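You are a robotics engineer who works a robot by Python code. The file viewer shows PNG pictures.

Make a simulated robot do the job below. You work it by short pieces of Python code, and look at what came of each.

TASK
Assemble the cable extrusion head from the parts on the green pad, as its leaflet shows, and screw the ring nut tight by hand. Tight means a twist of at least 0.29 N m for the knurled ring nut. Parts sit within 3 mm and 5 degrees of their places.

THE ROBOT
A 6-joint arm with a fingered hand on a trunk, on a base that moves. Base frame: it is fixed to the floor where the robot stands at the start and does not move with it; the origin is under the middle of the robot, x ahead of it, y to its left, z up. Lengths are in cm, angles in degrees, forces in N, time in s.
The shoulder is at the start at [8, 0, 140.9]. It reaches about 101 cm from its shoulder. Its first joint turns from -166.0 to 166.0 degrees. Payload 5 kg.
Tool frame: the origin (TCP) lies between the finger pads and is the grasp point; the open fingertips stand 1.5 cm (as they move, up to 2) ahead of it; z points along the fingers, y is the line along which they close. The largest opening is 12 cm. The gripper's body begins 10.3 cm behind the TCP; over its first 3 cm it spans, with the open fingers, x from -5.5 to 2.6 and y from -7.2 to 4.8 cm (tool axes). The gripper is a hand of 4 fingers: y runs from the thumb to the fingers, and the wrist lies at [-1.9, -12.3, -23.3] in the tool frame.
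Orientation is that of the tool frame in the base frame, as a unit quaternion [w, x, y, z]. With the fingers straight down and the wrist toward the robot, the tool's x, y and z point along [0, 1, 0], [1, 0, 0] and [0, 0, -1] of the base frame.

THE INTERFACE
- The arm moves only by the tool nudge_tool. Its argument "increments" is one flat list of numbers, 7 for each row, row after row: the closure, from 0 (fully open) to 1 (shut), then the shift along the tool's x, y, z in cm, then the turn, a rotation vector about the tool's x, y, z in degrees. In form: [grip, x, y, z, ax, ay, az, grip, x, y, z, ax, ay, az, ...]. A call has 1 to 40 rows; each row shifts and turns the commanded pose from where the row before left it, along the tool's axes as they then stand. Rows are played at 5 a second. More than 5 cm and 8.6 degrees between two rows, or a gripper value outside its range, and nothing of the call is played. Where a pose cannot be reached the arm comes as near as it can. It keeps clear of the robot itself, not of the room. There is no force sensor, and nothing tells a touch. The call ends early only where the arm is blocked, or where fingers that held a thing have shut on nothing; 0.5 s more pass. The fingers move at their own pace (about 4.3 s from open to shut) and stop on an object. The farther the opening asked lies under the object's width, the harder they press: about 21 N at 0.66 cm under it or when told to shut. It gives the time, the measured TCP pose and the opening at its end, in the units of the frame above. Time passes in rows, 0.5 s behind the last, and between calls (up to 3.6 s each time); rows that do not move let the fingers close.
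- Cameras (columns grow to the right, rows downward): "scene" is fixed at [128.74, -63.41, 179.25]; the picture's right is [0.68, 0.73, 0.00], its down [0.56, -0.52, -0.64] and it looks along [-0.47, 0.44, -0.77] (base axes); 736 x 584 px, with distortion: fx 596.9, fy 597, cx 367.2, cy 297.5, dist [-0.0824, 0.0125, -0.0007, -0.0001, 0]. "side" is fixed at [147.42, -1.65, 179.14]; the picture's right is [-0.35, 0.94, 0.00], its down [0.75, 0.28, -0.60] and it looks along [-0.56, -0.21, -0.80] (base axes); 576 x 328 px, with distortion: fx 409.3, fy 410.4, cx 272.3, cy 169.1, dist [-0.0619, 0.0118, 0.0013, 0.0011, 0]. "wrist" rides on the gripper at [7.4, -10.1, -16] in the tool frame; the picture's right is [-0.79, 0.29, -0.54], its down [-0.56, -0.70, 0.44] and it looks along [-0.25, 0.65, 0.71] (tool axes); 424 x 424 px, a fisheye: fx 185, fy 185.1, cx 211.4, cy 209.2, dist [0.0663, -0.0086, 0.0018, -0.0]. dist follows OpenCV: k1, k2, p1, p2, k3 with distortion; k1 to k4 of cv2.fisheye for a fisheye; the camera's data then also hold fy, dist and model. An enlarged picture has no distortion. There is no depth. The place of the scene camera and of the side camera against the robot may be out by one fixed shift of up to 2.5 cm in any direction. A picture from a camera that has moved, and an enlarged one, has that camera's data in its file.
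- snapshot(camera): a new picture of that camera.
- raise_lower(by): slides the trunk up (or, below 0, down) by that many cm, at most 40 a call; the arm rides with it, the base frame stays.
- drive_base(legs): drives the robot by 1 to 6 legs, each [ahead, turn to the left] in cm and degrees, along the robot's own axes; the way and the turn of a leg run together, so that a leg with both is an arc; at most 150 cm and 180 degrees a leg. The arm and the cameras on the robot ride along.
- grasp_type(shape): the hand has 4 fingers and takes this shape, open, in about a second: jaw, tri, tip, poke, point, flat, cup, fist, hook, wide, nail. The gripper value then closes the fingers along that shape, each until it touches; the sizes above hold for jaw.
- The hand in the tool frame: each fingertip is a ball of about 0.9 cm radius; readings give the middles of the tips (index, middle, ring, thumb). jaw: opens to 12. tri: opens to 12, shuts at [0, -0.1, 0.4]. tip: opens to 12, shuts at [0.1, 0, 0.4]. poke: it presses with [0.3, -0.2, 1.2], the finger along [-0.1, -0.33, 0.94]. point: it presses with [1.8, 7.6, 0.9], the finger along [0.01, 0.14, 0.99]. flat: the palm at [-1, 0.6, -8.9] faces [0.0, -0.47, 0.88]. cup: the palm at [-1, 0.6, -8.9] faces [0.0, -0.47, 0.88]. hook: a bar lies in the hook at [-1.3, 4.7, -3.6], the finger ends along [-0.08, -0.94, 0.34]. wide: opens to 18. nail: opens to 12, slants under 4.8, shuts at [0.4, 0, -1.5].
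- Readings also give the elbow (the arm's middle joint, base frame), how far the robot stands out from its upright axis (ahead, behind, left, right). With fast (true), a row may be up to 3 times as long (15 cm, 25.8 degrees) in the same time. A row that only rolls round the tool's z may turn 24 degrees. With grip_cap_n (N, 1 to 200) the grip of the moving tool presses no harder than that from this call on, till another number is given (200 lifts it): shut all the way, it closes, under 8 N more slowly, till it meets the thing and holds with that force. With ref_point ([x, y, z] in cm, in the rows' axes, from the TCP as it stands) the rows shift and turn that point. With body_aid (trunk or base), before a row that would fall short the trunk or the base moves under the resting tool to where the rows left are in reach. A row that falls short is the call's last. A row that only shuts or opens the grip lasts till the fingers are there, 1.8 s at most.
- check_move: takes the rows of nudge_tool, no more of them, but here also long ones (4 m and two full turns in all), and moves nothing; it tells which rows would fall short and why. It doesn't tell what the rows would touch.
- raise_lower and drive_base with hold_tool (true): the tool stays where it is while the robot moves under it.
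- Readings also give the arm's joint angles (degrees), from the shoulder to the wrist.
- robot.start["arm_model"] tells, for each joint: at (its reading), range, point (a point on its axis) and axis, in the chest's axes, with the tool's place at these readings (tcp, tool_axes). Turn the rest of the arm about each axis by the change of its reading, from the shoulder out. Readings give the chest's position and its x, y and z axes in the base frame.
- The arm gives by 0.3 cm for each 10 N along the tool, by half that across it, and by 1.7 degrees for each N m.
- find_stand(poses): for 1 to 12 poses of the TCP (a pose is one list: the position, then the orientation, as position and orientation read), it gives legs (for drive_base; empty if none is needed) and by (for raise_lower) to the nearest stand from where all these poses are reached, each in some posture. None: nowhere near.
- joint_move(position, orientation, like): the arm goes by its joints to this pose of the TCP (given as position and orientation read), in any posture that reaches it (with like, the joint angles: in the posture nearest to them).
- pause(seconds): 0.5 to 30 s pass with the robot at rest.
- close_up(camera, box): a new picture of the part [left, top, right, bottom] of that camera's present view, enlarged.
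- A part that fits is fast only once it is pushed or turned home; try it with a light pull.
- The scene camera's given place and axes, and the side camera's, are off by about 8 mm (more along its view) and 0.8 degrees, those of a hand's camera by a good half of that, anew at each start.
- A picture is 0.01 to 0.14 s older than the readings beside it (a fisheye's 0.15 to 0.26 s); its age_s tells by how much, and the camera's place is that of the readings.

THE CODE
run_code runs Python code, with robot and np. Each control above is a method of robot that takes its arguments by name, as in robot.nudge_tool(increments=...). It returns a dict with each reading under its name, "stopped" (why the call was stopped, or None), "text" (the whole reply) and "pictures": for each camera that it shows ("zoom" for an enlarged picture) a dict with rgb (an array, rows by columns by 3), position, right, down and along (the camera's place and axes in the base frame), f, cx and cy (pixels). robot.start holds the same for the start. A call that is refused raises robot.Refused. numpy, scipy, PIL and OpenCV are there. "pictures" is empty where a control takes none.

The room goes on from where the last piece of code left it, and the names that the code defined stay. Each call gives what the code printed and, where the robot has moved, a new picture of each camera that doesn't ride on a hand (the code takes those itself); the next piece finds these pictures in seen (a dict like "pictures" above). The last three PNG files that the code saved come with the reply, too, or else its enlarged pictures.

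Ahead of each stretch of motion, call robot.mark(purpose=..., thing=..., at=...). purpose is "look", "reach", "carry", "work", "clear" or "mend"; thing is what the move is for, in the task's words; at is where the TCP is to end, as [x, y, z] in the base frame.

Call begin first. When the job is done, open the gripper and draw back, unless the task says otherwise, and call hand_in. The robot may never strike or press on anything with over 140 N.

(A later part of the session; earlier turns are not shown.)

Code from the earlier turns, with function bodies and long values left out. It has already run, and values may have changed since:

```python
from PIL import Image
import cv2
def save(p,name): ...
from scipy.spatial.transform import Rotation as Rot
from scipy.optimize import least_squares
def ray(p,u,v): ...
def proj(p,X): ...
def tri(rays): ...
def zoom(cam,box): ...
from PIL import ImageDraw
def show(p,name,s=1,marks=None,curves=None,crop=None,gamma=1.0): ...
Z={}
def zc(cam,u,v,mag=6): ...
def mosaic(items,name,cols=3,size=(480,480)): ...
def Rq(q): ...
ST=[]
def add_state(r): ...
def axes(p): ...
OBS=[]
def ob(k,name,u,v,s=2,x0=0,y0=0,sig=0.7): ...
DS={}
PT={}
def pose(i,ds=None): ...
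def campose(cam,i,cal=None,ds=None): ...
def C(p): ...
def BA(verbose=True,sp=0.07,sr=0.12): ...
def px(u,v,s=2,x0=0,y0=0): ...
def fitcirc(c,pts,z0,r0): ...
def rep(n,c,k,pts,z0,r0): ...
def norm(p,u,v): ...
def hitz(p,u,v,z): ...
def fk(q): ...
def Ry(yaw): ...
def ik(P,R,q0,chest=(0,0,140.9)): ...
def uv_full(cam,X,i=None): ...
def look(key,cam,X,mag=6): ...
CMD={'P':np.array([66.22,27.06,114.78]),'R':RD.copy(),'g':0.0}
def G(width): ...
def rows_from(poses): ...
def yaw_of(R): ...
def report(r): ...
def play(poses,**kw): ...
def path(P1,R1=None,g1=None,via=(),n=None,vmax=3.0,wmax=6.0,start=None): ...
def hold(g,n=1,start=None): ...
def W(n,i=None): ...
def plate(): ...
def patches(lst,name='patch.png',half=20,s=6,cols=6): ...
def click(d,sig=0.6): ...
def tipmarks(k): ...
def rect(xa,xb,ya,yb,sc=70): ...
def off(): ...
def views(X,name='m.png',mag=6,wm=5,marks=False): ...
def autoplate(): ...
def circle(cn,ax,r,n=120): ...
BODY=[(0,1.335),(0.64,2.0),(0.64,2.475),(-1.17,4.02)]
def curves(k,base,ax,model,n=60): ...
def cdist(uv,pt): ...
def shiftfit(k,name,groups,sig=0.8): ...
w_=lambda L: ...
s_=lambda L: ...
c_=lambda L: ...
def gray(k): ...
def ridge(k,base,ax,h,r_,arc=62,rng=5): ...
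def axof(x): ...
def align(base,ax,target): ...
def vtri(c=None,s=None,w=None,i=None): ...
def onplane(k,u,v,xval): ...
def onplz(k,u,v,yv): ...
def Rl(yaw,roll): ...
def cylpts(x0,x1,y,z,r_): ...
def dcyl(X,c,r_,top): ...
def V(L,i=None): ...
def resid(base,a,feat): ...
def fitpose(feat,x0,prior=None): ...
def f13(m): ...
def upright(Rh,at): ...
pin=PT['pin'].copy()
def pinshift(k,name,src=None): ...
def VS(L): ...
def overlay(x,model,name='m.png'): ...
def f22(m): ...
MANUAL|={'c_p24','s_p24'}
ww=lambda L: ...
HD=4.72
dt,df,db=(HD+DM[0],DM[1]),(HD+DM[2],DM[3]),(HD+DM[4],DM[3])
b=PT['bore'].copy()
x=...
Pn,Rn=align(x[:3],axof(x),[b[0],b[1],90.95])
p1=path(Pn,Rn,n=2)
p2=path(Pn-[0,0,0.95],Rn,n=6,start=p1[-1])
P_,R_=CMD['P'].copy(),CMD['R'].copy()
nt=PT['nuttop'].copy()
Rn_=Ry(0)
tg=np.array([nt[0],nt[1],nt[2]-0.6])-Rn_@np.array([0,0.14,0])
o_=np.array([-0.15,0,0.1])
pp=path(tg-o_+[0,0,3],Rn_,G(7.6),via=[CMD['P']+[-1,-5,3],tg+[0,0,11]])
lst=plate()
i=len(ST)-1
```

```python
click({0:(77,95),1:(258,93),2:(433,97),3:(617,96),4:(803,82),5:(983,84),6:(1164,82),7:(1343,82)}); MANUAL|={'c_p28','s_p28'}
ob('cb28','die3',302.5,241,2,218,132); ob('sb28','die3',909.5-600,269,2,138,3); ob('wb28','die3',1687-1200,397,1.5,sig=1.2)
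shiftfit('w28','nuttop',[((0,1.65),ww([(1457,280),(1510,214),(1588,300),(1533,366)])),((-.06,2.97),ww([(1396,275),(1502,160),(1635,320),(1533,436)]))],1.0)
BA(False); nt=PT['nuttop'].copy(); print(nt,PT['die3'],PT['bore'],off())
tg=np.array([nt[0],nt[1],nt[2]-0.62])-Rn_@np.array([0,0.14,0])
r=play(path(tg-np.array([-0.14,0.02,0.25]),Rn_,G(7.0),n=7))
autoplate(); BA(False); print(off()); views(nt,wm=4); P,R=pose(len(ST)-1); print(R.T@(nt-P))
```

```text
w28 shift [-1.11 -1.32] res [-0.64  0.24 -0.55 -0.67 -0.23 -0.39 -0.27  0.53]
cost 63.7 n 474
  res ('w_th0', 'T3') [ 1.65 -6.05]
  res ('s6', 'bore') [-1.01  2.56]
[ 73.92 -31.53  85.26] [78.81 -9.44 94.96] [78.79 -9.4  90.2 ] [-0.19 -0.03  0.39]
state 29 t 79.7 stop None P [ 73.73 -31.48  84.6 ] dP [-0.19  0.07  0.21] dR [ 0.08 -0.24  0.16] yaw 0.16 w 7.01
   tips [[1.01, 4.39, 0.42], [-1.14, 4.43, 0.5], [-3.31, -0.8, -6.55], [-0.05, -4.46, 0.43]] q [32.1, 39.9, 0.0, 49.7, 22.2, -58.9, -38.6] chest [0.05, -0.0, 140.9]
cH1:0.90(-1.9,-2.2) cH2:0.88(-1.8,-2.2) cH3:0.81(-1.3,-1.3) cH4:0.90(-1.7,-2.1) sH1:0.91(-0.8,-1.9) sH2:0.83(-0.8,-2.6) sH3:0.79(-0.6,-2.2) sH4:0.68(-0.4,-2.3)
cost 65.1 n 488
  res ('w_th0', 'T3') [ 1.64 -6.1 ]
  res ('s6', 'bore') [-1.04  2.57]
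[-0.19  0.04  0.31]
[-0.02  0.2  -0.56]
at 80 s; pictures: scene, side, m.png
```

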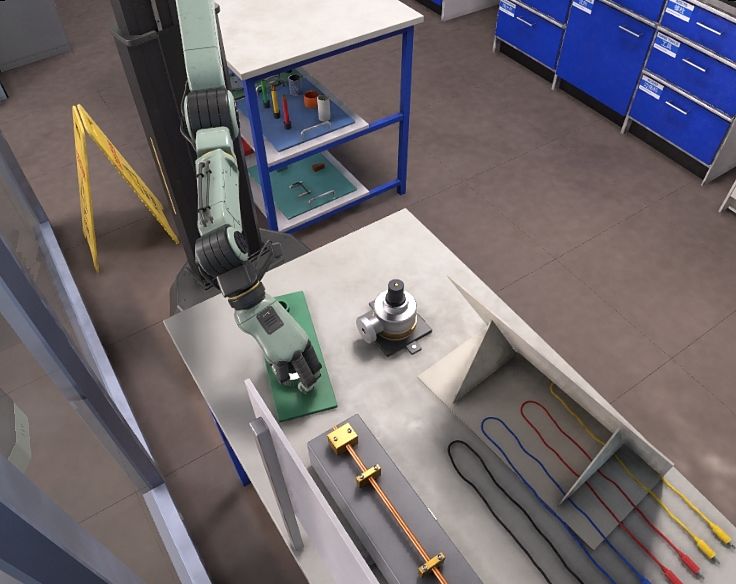

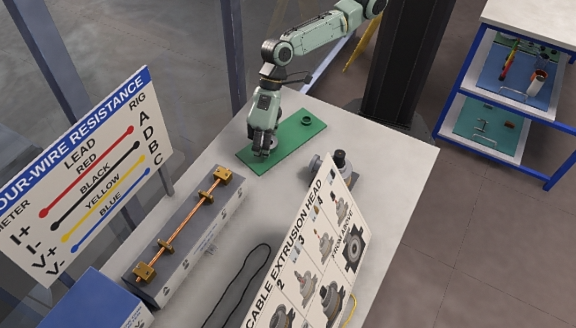

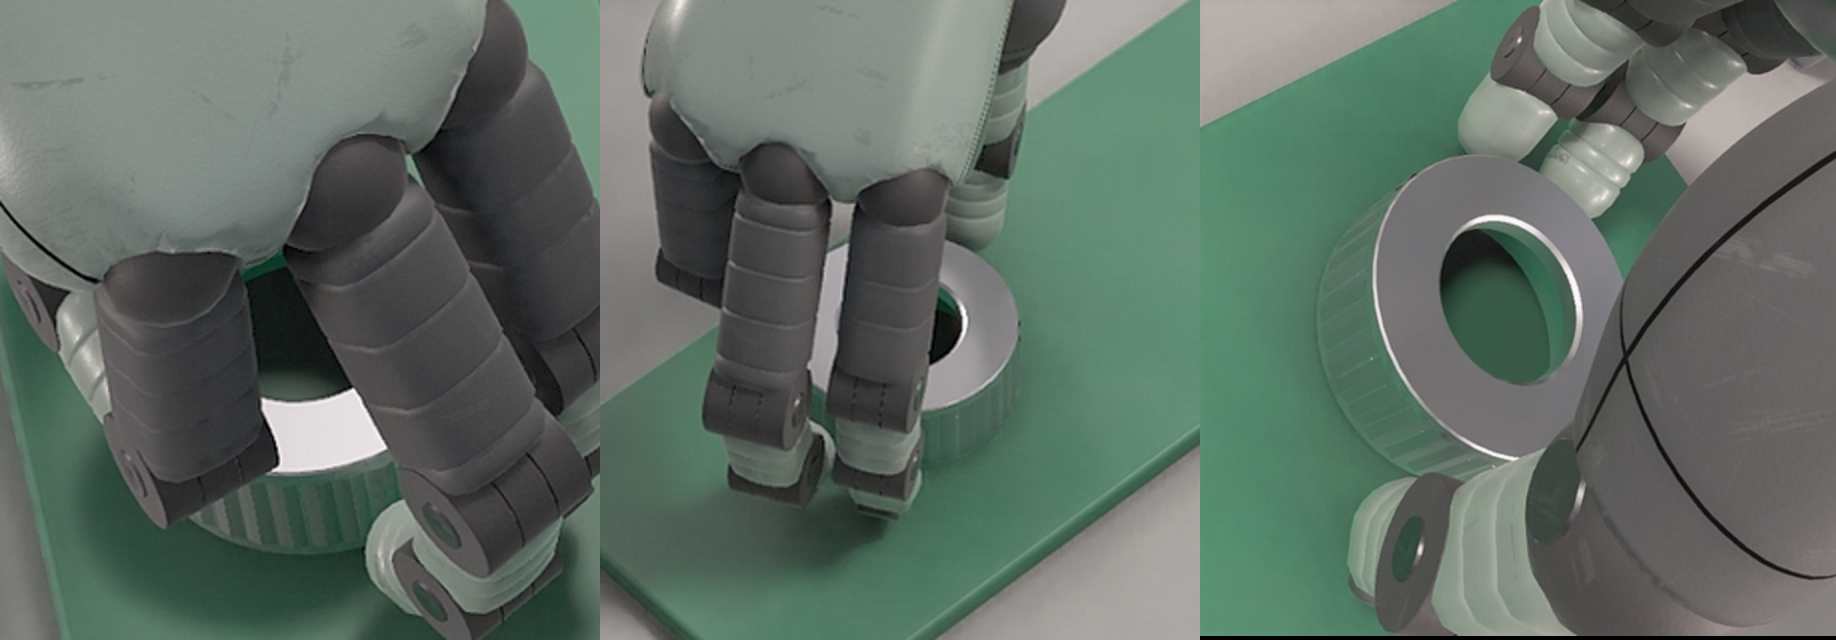

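```python
r=play(hold(1.0,2),grip_cap_n=14)
assert 5.0<r['grip_width']<6.3
AX=(PT['bore']+PT['die3'])/2
robot.mark(purpose='carry',thing='knurled ring nut',at=[78.7,-9.5,92.0])
Rs=Ry(50)
hov=np.array([AX[0],AX[1],97.3])-Rs@np.array([0,0.15,0])-np.array([-0.15,0.05,0.15])
pp=path(hov,Rs,via=[CMD['P']+[0,0,17],hov+[-1,-4,5]],vmax=2.4)
print(np.array([p[0] for p in pp])[-9:]); ck=robot.check_move(increments=rows_from(pp))['text']; print(ck); assert 'every row is in reach' in ck
r=play(pp)
lst=plate(); views([b[0],b[1],95.5],wm=4); i=len(ST)-1
patches(lst,cols=8,half=15)
```

```text
state 30 t 81.6 stop None P [ 73.74 -31.48  84.59] dP [-0.18  0.07  0.2 ] dR [ 0.08 -0.24  0.16] yaw 0.16 w 5.05
   tips [[1.03, 3.4, 0.5], [-1.06, 3.53, 0.53], [-3.3, -0.73, -7.48], [0.12, -3.61, 0.31]] q [32.1, 39.9, 0.0, 49.7, 22.2, -58.9, -38.6] chest [0.05, -0.0, 140.9]
[[ 76.65 -19.18  99.7 ]
 [ 77.12 -17.11  99.84]
 [ 77.55 -15.18  99.73]
 [ 77.94 -13.46  99.39]
 [ 78.27 -12.02  98.89]
 [ 78.53 -10.91  98.31]
 [ 78.72 -10.15  97.74]
 [ 78.82  -9.72  97.31]
 [ 78.85  -9.58  97.15]]
every row is in reach
fingertips at the last pose, as now bent (base frame): [[80.1, -6.3, 96.8], [81.8, -7.6, 96.8], [80.8, -12.2, 104.7], [76.4, -12.3, 97.0]]
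state 31 t 86.2 stop None P [78.9  -9.41 97.31] dP [0.05 0.17 0.16] dR [ 0.29  0.14 -0.13] yaw 49.87 w 5.04
   tips [[1.03, 3.4, 0.5], [-1.06, 3.38, 0.46], [-3.32, -0.65, -7.8], [0.12, -3.61, 0.31]] q [17.4, 49.7, 0.0, 52.1, 34.0, -86.5, -64.7] chest [0.07, 0.01, 140.9]
at 86 s; pictures: scene, side, m.png, patch.png
```

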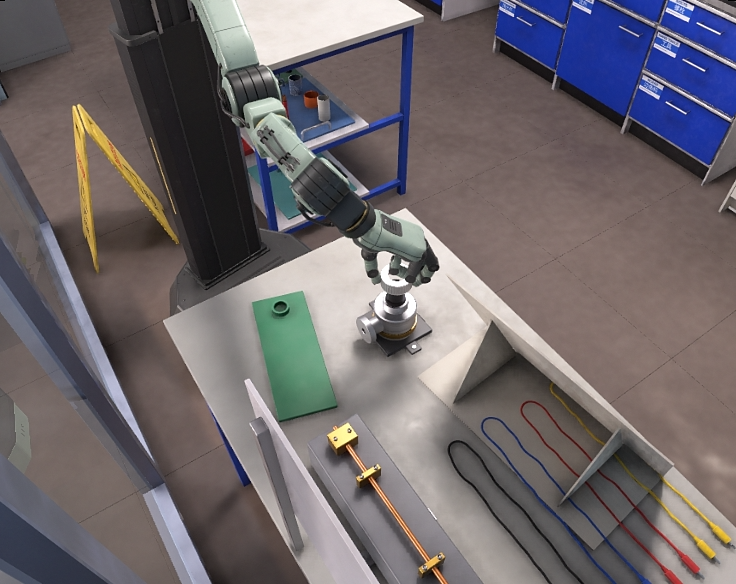

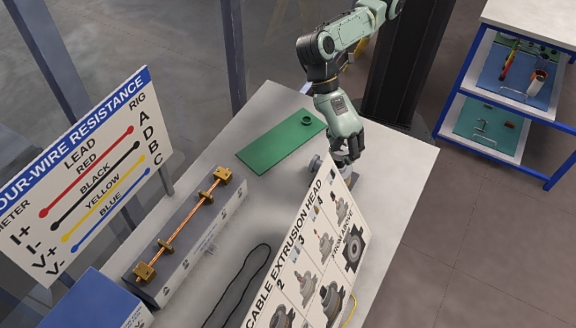

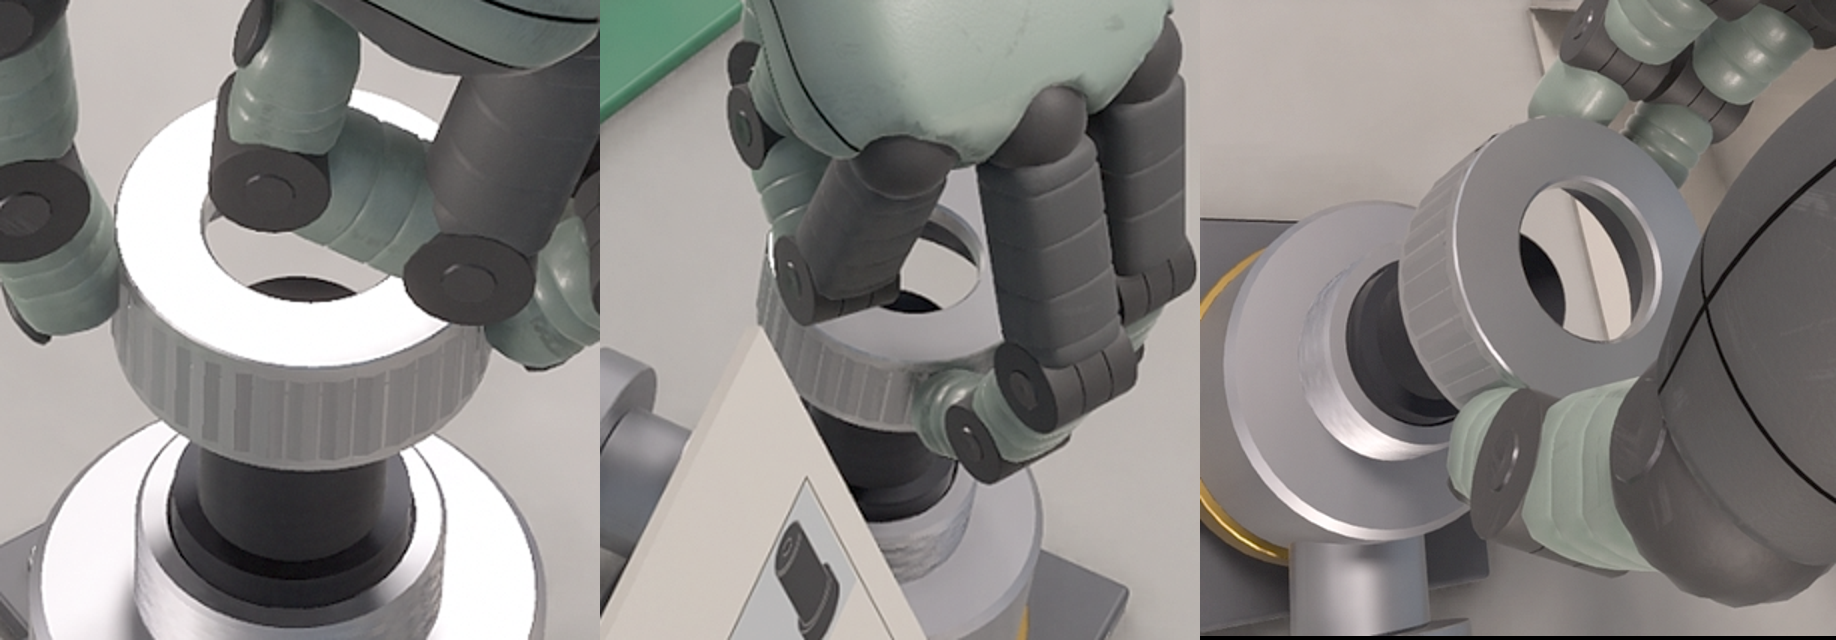

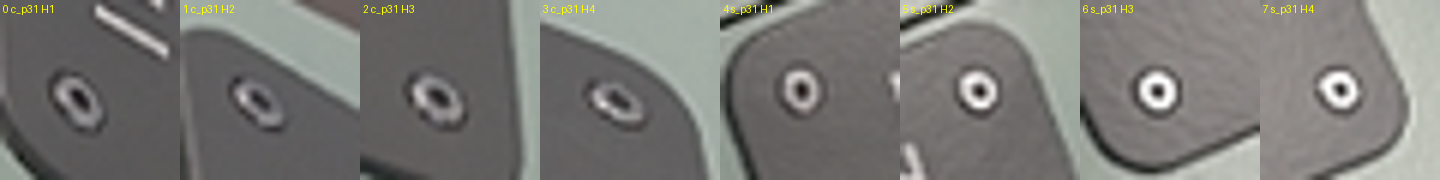

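```python
click({0:(79,100),1:(259,100),2:(437,99),3:(618,101),4:(802,90),5:(979,91),6:(1158,91),7:(1341,90)}); MANUAL|={'c_p31','s_p31'}
BODY=[(0,1.335),(0.64,2.01),(0.64,2.45),(-1.3,4.05)]
shiftfit('w31','bore',[(BODY[1],ww([(1345,335),(1425,426),(1370,398),(1365,280)])),(BODY[2],ww([(1326,340),(1425,443)])),(BODY[3],ww([(1224,360),(1390,541),(1365,201)]))],1.2)
BA(False); b=PT['bore'].copy(); AX=(PT['bore']+PT['die3'])/2; print(b,off())
HN=2.4; nh,no,nb=(HN,1.65),(HN-.06,2.97),(0.15,2.96)
x=fitpose([('circ',nh,V([(1518,240),(1573,177),(1663,275),(1605,343),(199,220),(300,302),(380,282),(915,313)])),
 ('circ',no,V([(1448,230),(1556,115),(1680,185),(1485,350),(114,222),(300,369),(180,111),(420,110),(440,330),(915,368)])),
 ('sil',[no,nb],V([(1399,285),(1425,375),(300,470),(170,425),(430,430),(880,428),(756,290)]))],np.r_[b[:2],95.4,0,0])
print(x[:3]-AX,x[:3]+HN*axof(x)-AX); overlay(x,[nh,no,nb])
P,R=pose(31); print('in tool',R.T@(x[:3]-P),R.T@axof(x))
```

```text
w31 shift [-1.68 -3.35] res [-0.8  -0.39 -1.84 -0.65 -0.34 -2.66  3.24  5.49  1.59]
cost 66.8 n 506
  res ('w_th0', 'T3') [ 1.63 -6.44]
  res ('s6', 'bore') [-0.94  2.55]
[78.78 -9.39 90.2 ] [0.05 0.09 0.17]
base [78.92 -9.51 95.49] tilt [-0.66  0.51] sd [0.02 0.02 0.01] [0.4  0.53] 
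 res [-1.17 -1.56  0.98 -0.76 -0.93 -0.11  0.09 -0.09  1.15 -0.29  2.63  0.8  -1.71 -0.54  2.25  1.84 -1.2   2.41 -0.55 -2.9  -2.27 -0.23  0.34 -1.33
 -1.45]
[ 0.13 -0.1   2.91] [ 0.1  -0.08  5.31]
in tool [-0.03 -0.01  1.83] [ 0.02  0.   -1.  ]
at 86 s; pictures: m.png
```

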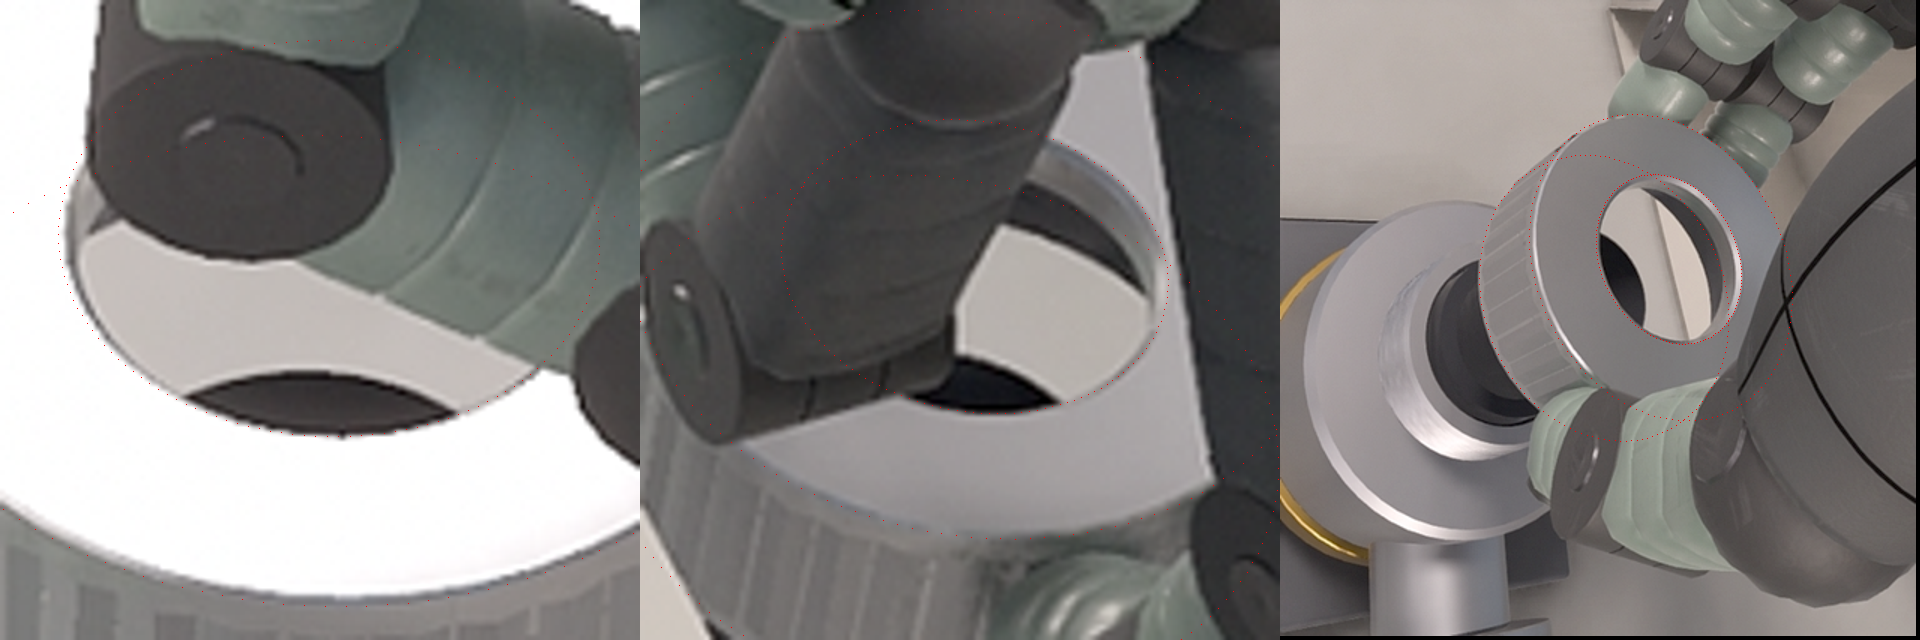

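```python
xx=x.copy(); xx[3:5]*=0.7
Pn,Rn=align(x[:3]+1.2*axof(x),axof(xx),[AX[0],AX[1],91.05+1.2]); Pn=Pn+(off()-np.array([0.0,0.07,0.15]))
r=play(path(Pn,Rn,via=[Pn+[0,0,3.8],Pn+[0,0,2.5]],n=11))
autoplate(); BA(False); print(off()); views([b[0],b[1],92.5],wm=4)
```

```text
state 32 t 88.6 stop None P [78.75 -9.37 93.01] dP [-0.05  0.1   0.28] dR [-0.09 -0.07 -0.13] yaw 49.87 w 5.03
   tips [[1.03, 3.4, 0.5], [-1.06, 3.38, 0.46], [-3.32, -0.65, -7.8], [0.02, -3.68, 0.27]] q [17.4, 49.0, 0.0, 46.1, 34.4, -81.1, -68.3] chest [0.08, 0.01, 140.9]
cH1:0.85(-3.8,0.3) cH2:0.82(-4.4,-0.4) cH3:0.92(-4.1,0.2) cH4:0.81(-3.2,-0.2) sH1:0.83(-1.3,-0.1) sH2:0.80(-1.4,-0.8) sH3:0.86(-1.1,-0.6) sH4:0.87(-1.2,-0.8)
cost 71.6 n 522
  res ('w_th0', 'T3') [ 1.79 -6.53]
  res ('s6', 'bore') [-0.95  2.59]
[-0.11  0.06  0.25]
at 89 s; pictures: scene, side, m.png
```

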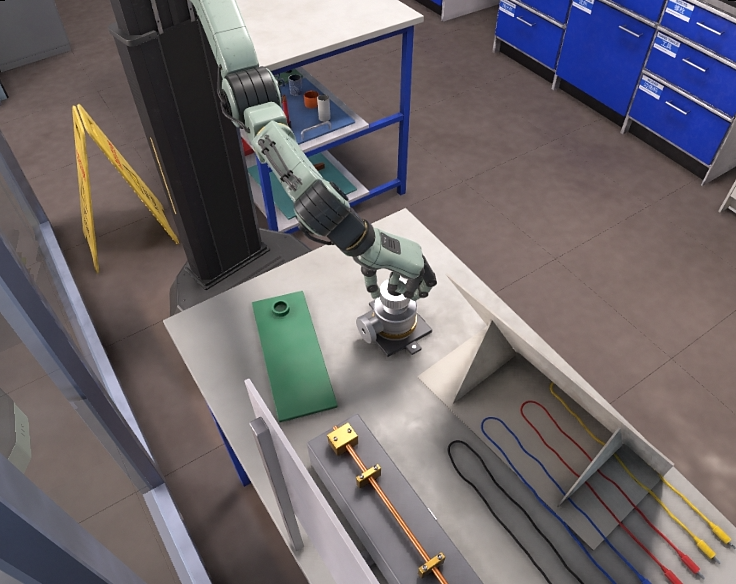

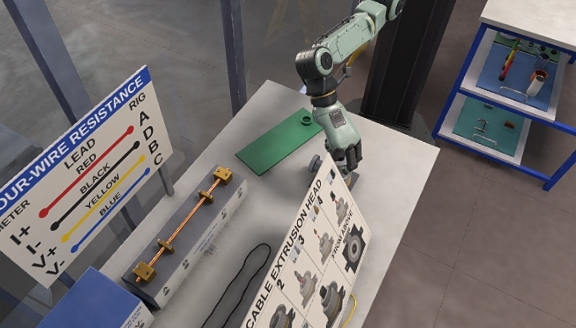

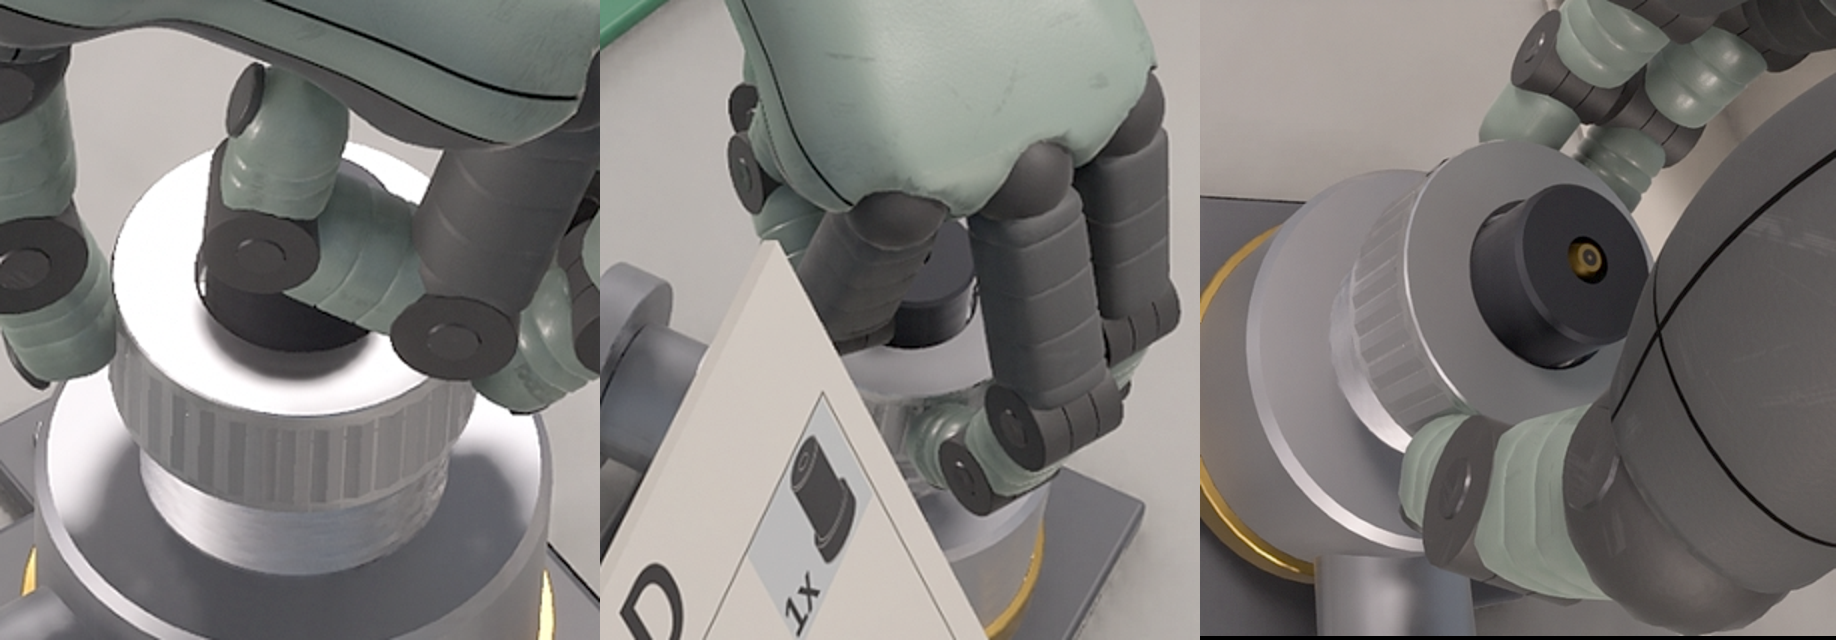

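```python
ob('w32','tip3',1590-1200,257.5,1.5)
def quick():
    # pose of the last state only, from the plate screws and the brass tip in the wrist picture
    i=len(ST)-1; O=[o for o in OBS if Z[o[0]]['st']==i]
    def f(d):
        DS[i]=d; r_=[]
        for k,n,u,v,sg in O: r_+=list((proj(C(k),W(n,i))-[u,v])/sg)
        return r_+list(d[:3]/.07)+list(d[3:]/.12)
    S=least_squares(f,np.zeros(6),loss='soft_l1'); DS[i]=S.x; P,R=pose(i)
    print('  pose',P,'off',off(),'rot',np.degrees(Rot.from_matrix(R@CMD['R'].T).as_rotvec()),'cost',round(S.cost,1))
quick()
r=play(path(CMD['P']+[0.03,0,-0.75],n=5)); autoplate(); quick()
if off()[2]<0.36:
    r=play(path(CMD['P']+[0,0,-0.45],n=4)); autoplate(); quick()
views([b[0],b[1],92.],wm=4)
```

```text
pose [78.75 -9.39 93.  ] off [-0.05  0.09  0.27] rot [ 0.07 -0.29 -0.17] cost 6.7
state 33 t 89.9 stop None P [78.79 -9.32 92.19] dP [-0.04  0.15  0.21] dR [ 0.02 -0.11 -0.13] yaw 49.87 w 5.03
   tips [[1.03, 3.4, 0.5], [-1.06, 3.38, 0.46], [-3.32, -0.65, -7.8], [0.02, -3.68, 0.27]] q [17.4, 49.2, 0.0, 44.4, 34.6, -79.9, -69.2] chest [0.07, 0.01, 140.9]
cH1:0.87(-3.3,-0.2) cH2:0.90(-3.9,0.2) cH3:0.88(-3.9,0.3) cH4:0.87(-3.2,0.8) sH1:0.80(-1.2,-2.3) sH2:0.84(-1.6,-2.1) sH3:0.94(-1.1,-2.2) sH4:0.81(-1.4,-2.3)
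  pose [78.74 -9.4  92.2 ] off [-0.09  0.08  0.22] rot [ 0.04 -0.14 -0.15] cost 1.8
state 34 t 90.9 stop None P [78.82 -9.43 91.98] dP [-0.01  0.04  0.45] dR [-0.06 -0.32 -0.13] yaw 49.87 w 5.03
   tips [[1.03, 3.4, 0.5], [-1.06, 3.38, 0.46], [-3.32, -0.65, -7.8], [0.02, -3.68, 0.27]] q [17.4, 49.2, 0.0, 44.2, 34.7, -79.4, -69.4] chest [0.01, 0.02, 140.91]
cH1:0.91(-1.8,-3.7) cH2:0.89(-2.2,-4.1) cH3:0.82(-2.3,-3.4) cH4:0.78(-1.4,-3.8) sH1:0.76(0.7,-2.7) sH2:0.85(0.3,-2.1) sH3:0.90(0.8,-2.8) sH4:0.85(0.2,-2.7)
  pose [78.76 -9.43 92.06] off [-0.07  0.04  0.53] rot [-0.06 -0.36 -0.15] cost 2.0
at 91 s; pictures: scene, side, m.png
```

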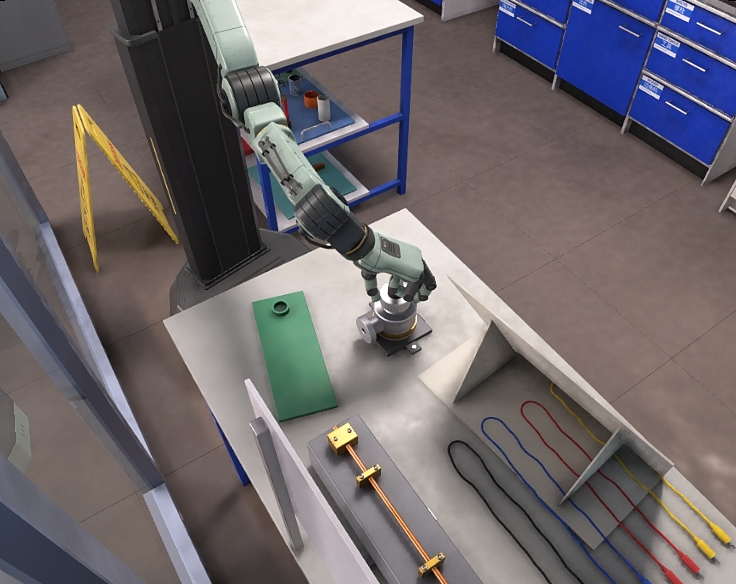

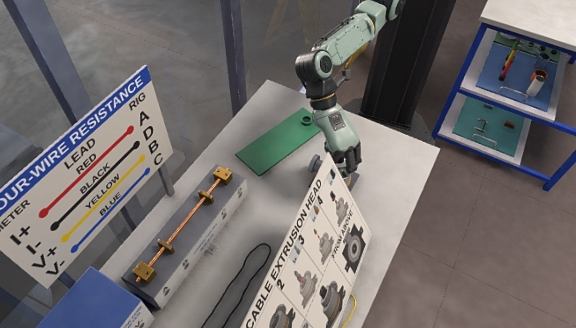

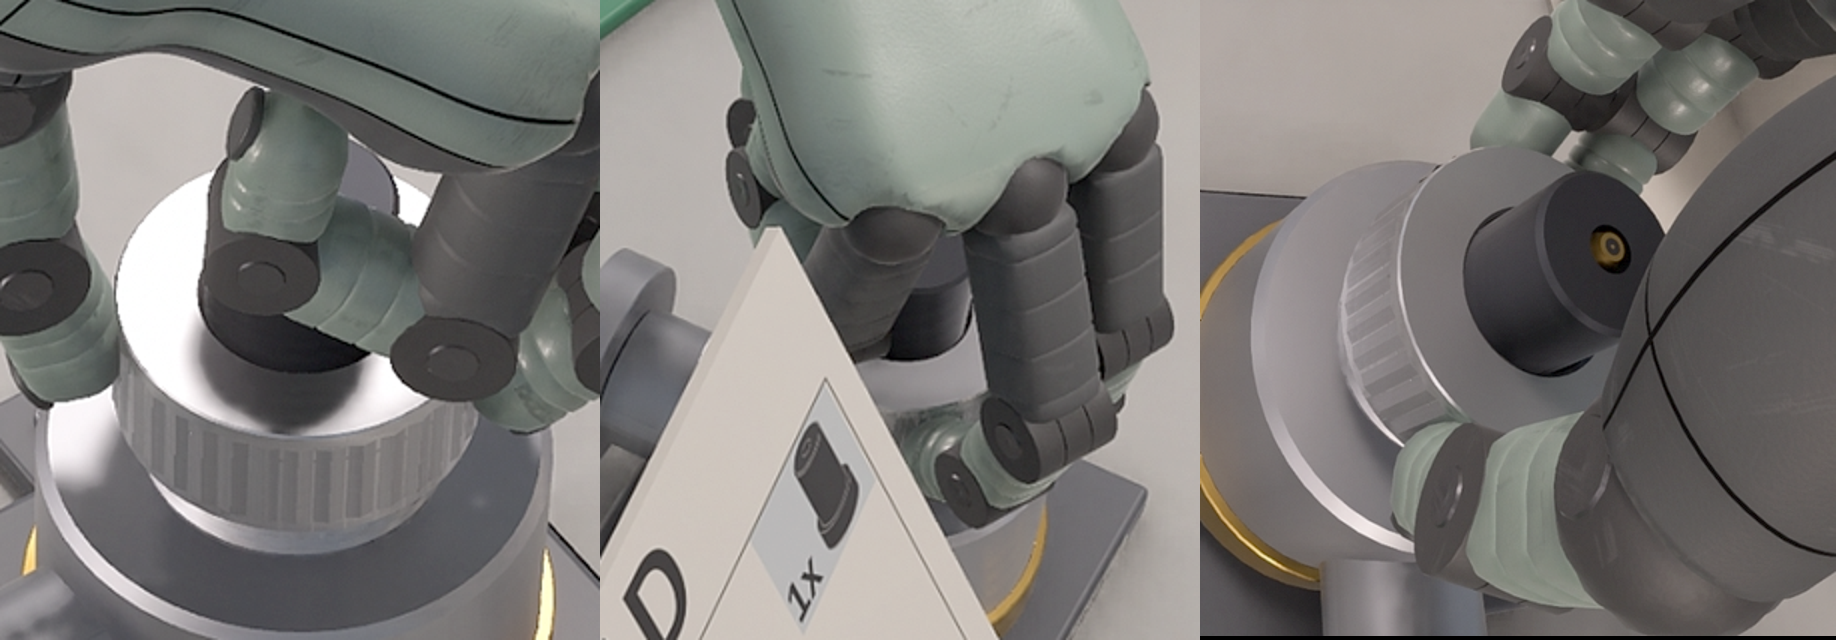

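```python
robot.mark(purpose='work',thing='knurled ring nut',at=[78.8,-9.4,91.5])
def prof(n,a=3):
    v=np.minimum(np.minimum(np.arange(1,n+1),np.arange(n,0,-1))/(a+.0),1); return np.cumsum(v)/v.sum()
def turn(ang,dz=0,g=None,start=None,w=7.5,ct=(-0.02,0,0.6)):
    P_,R_,g0=start if start is not None else (CMD['P'],CMD['R'],CMD['g']); c_=P_+R_@np.array(ct); out=[]
    for e in prof(int(np.ceil(abs(ang)/w))+2):
        Q=Rot.from_euler('z',ang*e,degrees=True).as_matrix(); out.append((c_+Q@(P_-c_)+[0,0,dz*e],Q@R_,g0 if g is None else g))
    return out
def knurl():
    i=len(ST)-1; p=zoom('wrist',[160,215,240,295]); p['cam']='wrist'; p['st']=i; Z[f'k{i}']=p; return p
k0=knurl()
pp=turn(-130,0.1); ck=robot.check_move(increments=rows_from(pp))['text']; print(ck); assert 'every row is in reach' in ck
r=play(pp); lst=plate(); patches(lst,cols=8,half=15)
views([b[0],b[1],92.],wm=4); k1=knurl()
mosaic([show(k0,'tmp.jpg',1.5,gamma=.8),show(k1,'tmp.jpg',1.5,gamma=.8)],'m2.png',2,(636,636))
```

```text
every row is in reach
fingertips at the last pose, as now bent (base frame): [[80.3, -12.6, 91.4], [78.2, -13.0, 91.3], [75.3, -9.5, 99.6], [78.0, -5.8, 91.6]]
state 35 t 95.4 stop None P [78.8  -9.47 91.97] dP [-0.05  0.01  0.34] dR [ 0.03  0.12 -0.02] yaw -80.02 w 4.99
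   tips [[1.21, 3.39, 0.56], [-1.06, 3.38, 0.46], [-3.3, -0.47, -7.76], [0.19, -3.72, 0.39]] q [-2.0, 46.6, 0.0, 49.4, -36.5, -89.5, 80.4] chest [0.11, 0.02, 140.85]
at 95 s; pictures: scene, side, patch.png, m.png, m2.png
```

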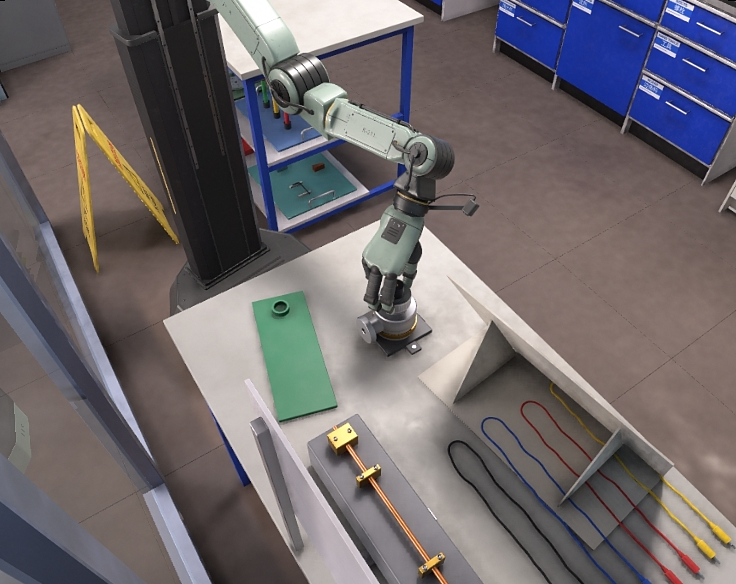

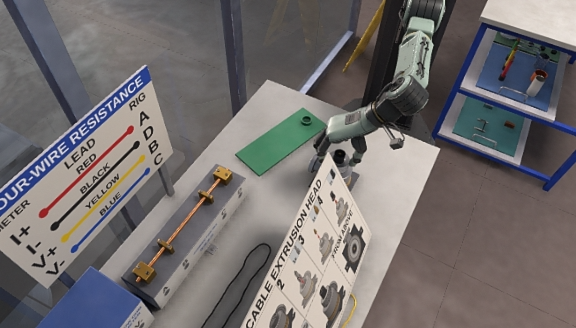

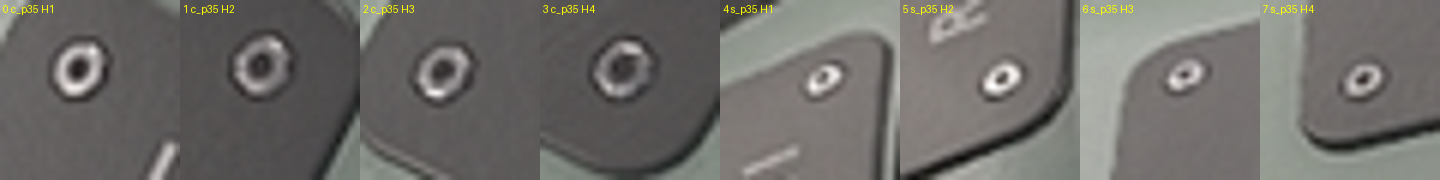

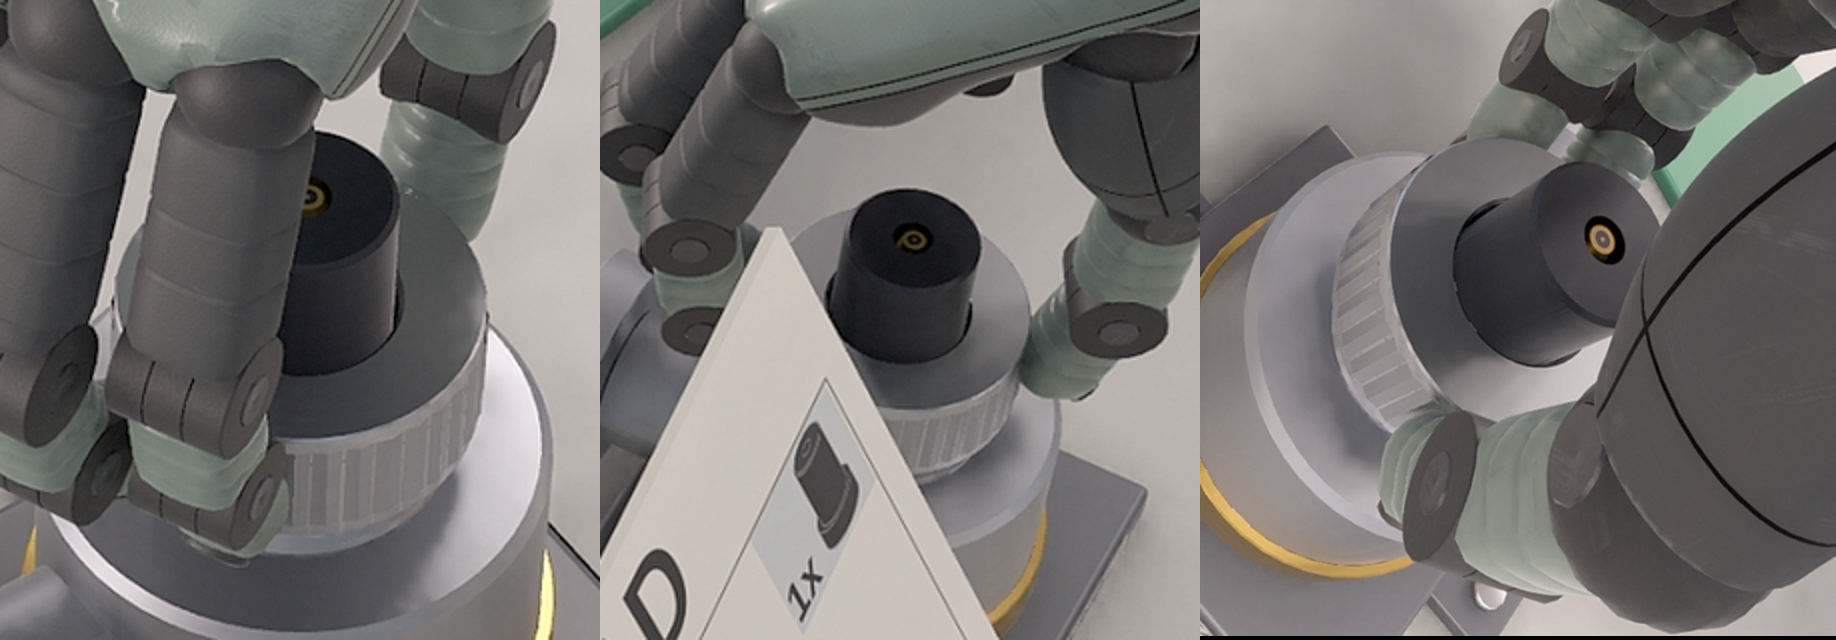

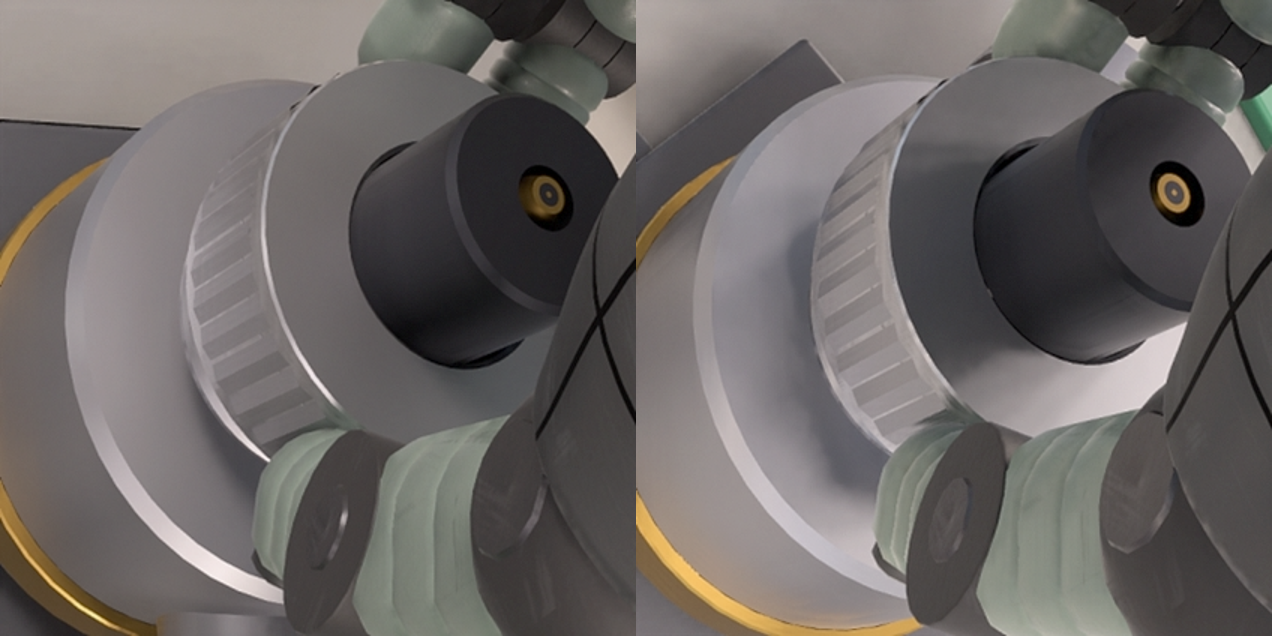

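```python
click({0:(79,70),1:(262,66),2:(443,71),3:(622,69),4:(822,79),5:(1001,79),6:(1185,75),7:(1363,79)}); MANUAL|={'c_p35','s_p35'}; quick()
AZ=np.arange(-110,20,.25); ZZ=np.arange(93.0,89.0,-.0125)
def unwrap(k,r_=2.97):
    A,H_=np.meshgrid(np.radians(AZ),ZZ); X=np.stack([b[0]+r_*np.cos(A),b[1]+r_*np.sin(A),H_],-1); uv=proj(C(k),X).astype(np.float32)
    return cv2.remap(Z[k]['rgb'],uv[...,0],uv[...,1],cv2.INTER_CUBIC)
UN=[]
def un(k=None):
    if k is None: k=f'u{len(ST)-1}'; look(k,'scene',[b[0],b[1],92.])
    U=unwrap(k); UN.append((k,U)); g=U[:,(AZ>-42)&(AZ<-12)].astype(float).mean((1,2)); d_=np.abs(np.gradient(cv2.GaussianBlur(g[:,None],(1,0),0,sigmaY=2)[:,0])); m=(ZZ>91.6)&(ZZ<92.8)
    print('  nut top edge',round(ZZ[m][d_[m].argmax()],3))
def showun(n=6):
    its=[]
    for k,U in UN[-n:]:
        I=Image.fromarray(np.clip((U.astype(float)-40)*1.6,0,255).astype(np.uint8)); D_=ImageDraw.Draw(I); D_.text((3,305),k,fill=(255,255,0))
        for z in np.arange(92.5,89.2,-.5): y_=(93-z)/.0125; D_.line([(250,y_),(262,y_)],fill=(255,0,0)); D_.text((222,y_-5),str(z),fill=(255,0,0))
        its.append(I)
    mosaic(its,'un.png',3,(524,324))
un('c34');un('c35')
CX=np.array([AX[0]+0.08,AX[1]-0.03])
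def rewind(ztcp,yaw1=53,gw=4.0):
    P_,R_=CMD['P'].copy(),CMD['R'].copy(); y0=yaw_of(R_); Pn=np.r_[CX,ztcp]
    out=[(P_,R_,G(7.0)),(Pn,Ry(y0+5),G(7.0))]
    n=int(np.ceil((yaw1-y0-5)/15))+1
    out+=[(Pn,Ry(y0+5+(yaw1-y0-5)*e),G(7.0)) for e in prof(n,2)]
    return out+[(Pn,Ry(yaw1),G(gw))]
pp=rewind(91.78); pp[0]=(CMD['P']+[0,0,.12],CMD['R'].copy(),G(7.0)); pp.insert(1,(pp[0][0],pp[0][1],G(7.05)));pp.insert(1,pp[1]); pp.insert(1,pp[1])
ck=robot.check_move(increments=rows_from(pp))['text']; assert 'every row is in reach' in ck,ck
r=play(pp); autoplate(); quick(); un(); k0=knurl()
views([b[0],b[1],92.],wm=4); showun()
```

```text
pose [78.69 -9.44 92.02] off [-0.16  0.04  0.39] rot [0.01 0.06 0.01] cost 2.0
  nut top edge 92.7
  nut top edge 92.637
state 36 t 100.8 stop None P [78.74 -9.29 91.98] dP [-0.13  0.15  0.2 ] dR [-0.11  0.04 -0.45] yaw 52.55 w 5.04
   tips [[1.14, 3.35, 0.51], [-1.06, 3.38, 0.46], [-3.32, -0.82, -7.11], [-0.01, -3.69, 0.32]] q [17.4, 50.4, 0.0, 41.7, 35.0, -80.0, -72.6] chest [0.07, 0.02, 140.9]
cH1:0.82(-1.6,3.2) cH2:0.80(-1.4,2.4) cH3:0.87(-1.2,2.8) cH4:0.82(-1.4,2.6) sH1:0.83(-2.7,0.1) sH2:0.87(-2.7,0.8) sH3:0.91(-2.2,0.2) sH4:0.82(-2.2,0.7)
  pose [78.76 -9.36 91.95] off [-0.11  0.08  0.17] rot [-0.06  0.05 -0.44] cost 1.4
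  nut top edge 92.625
at 101 s; pictures: scene, side, m.png, un.png
```

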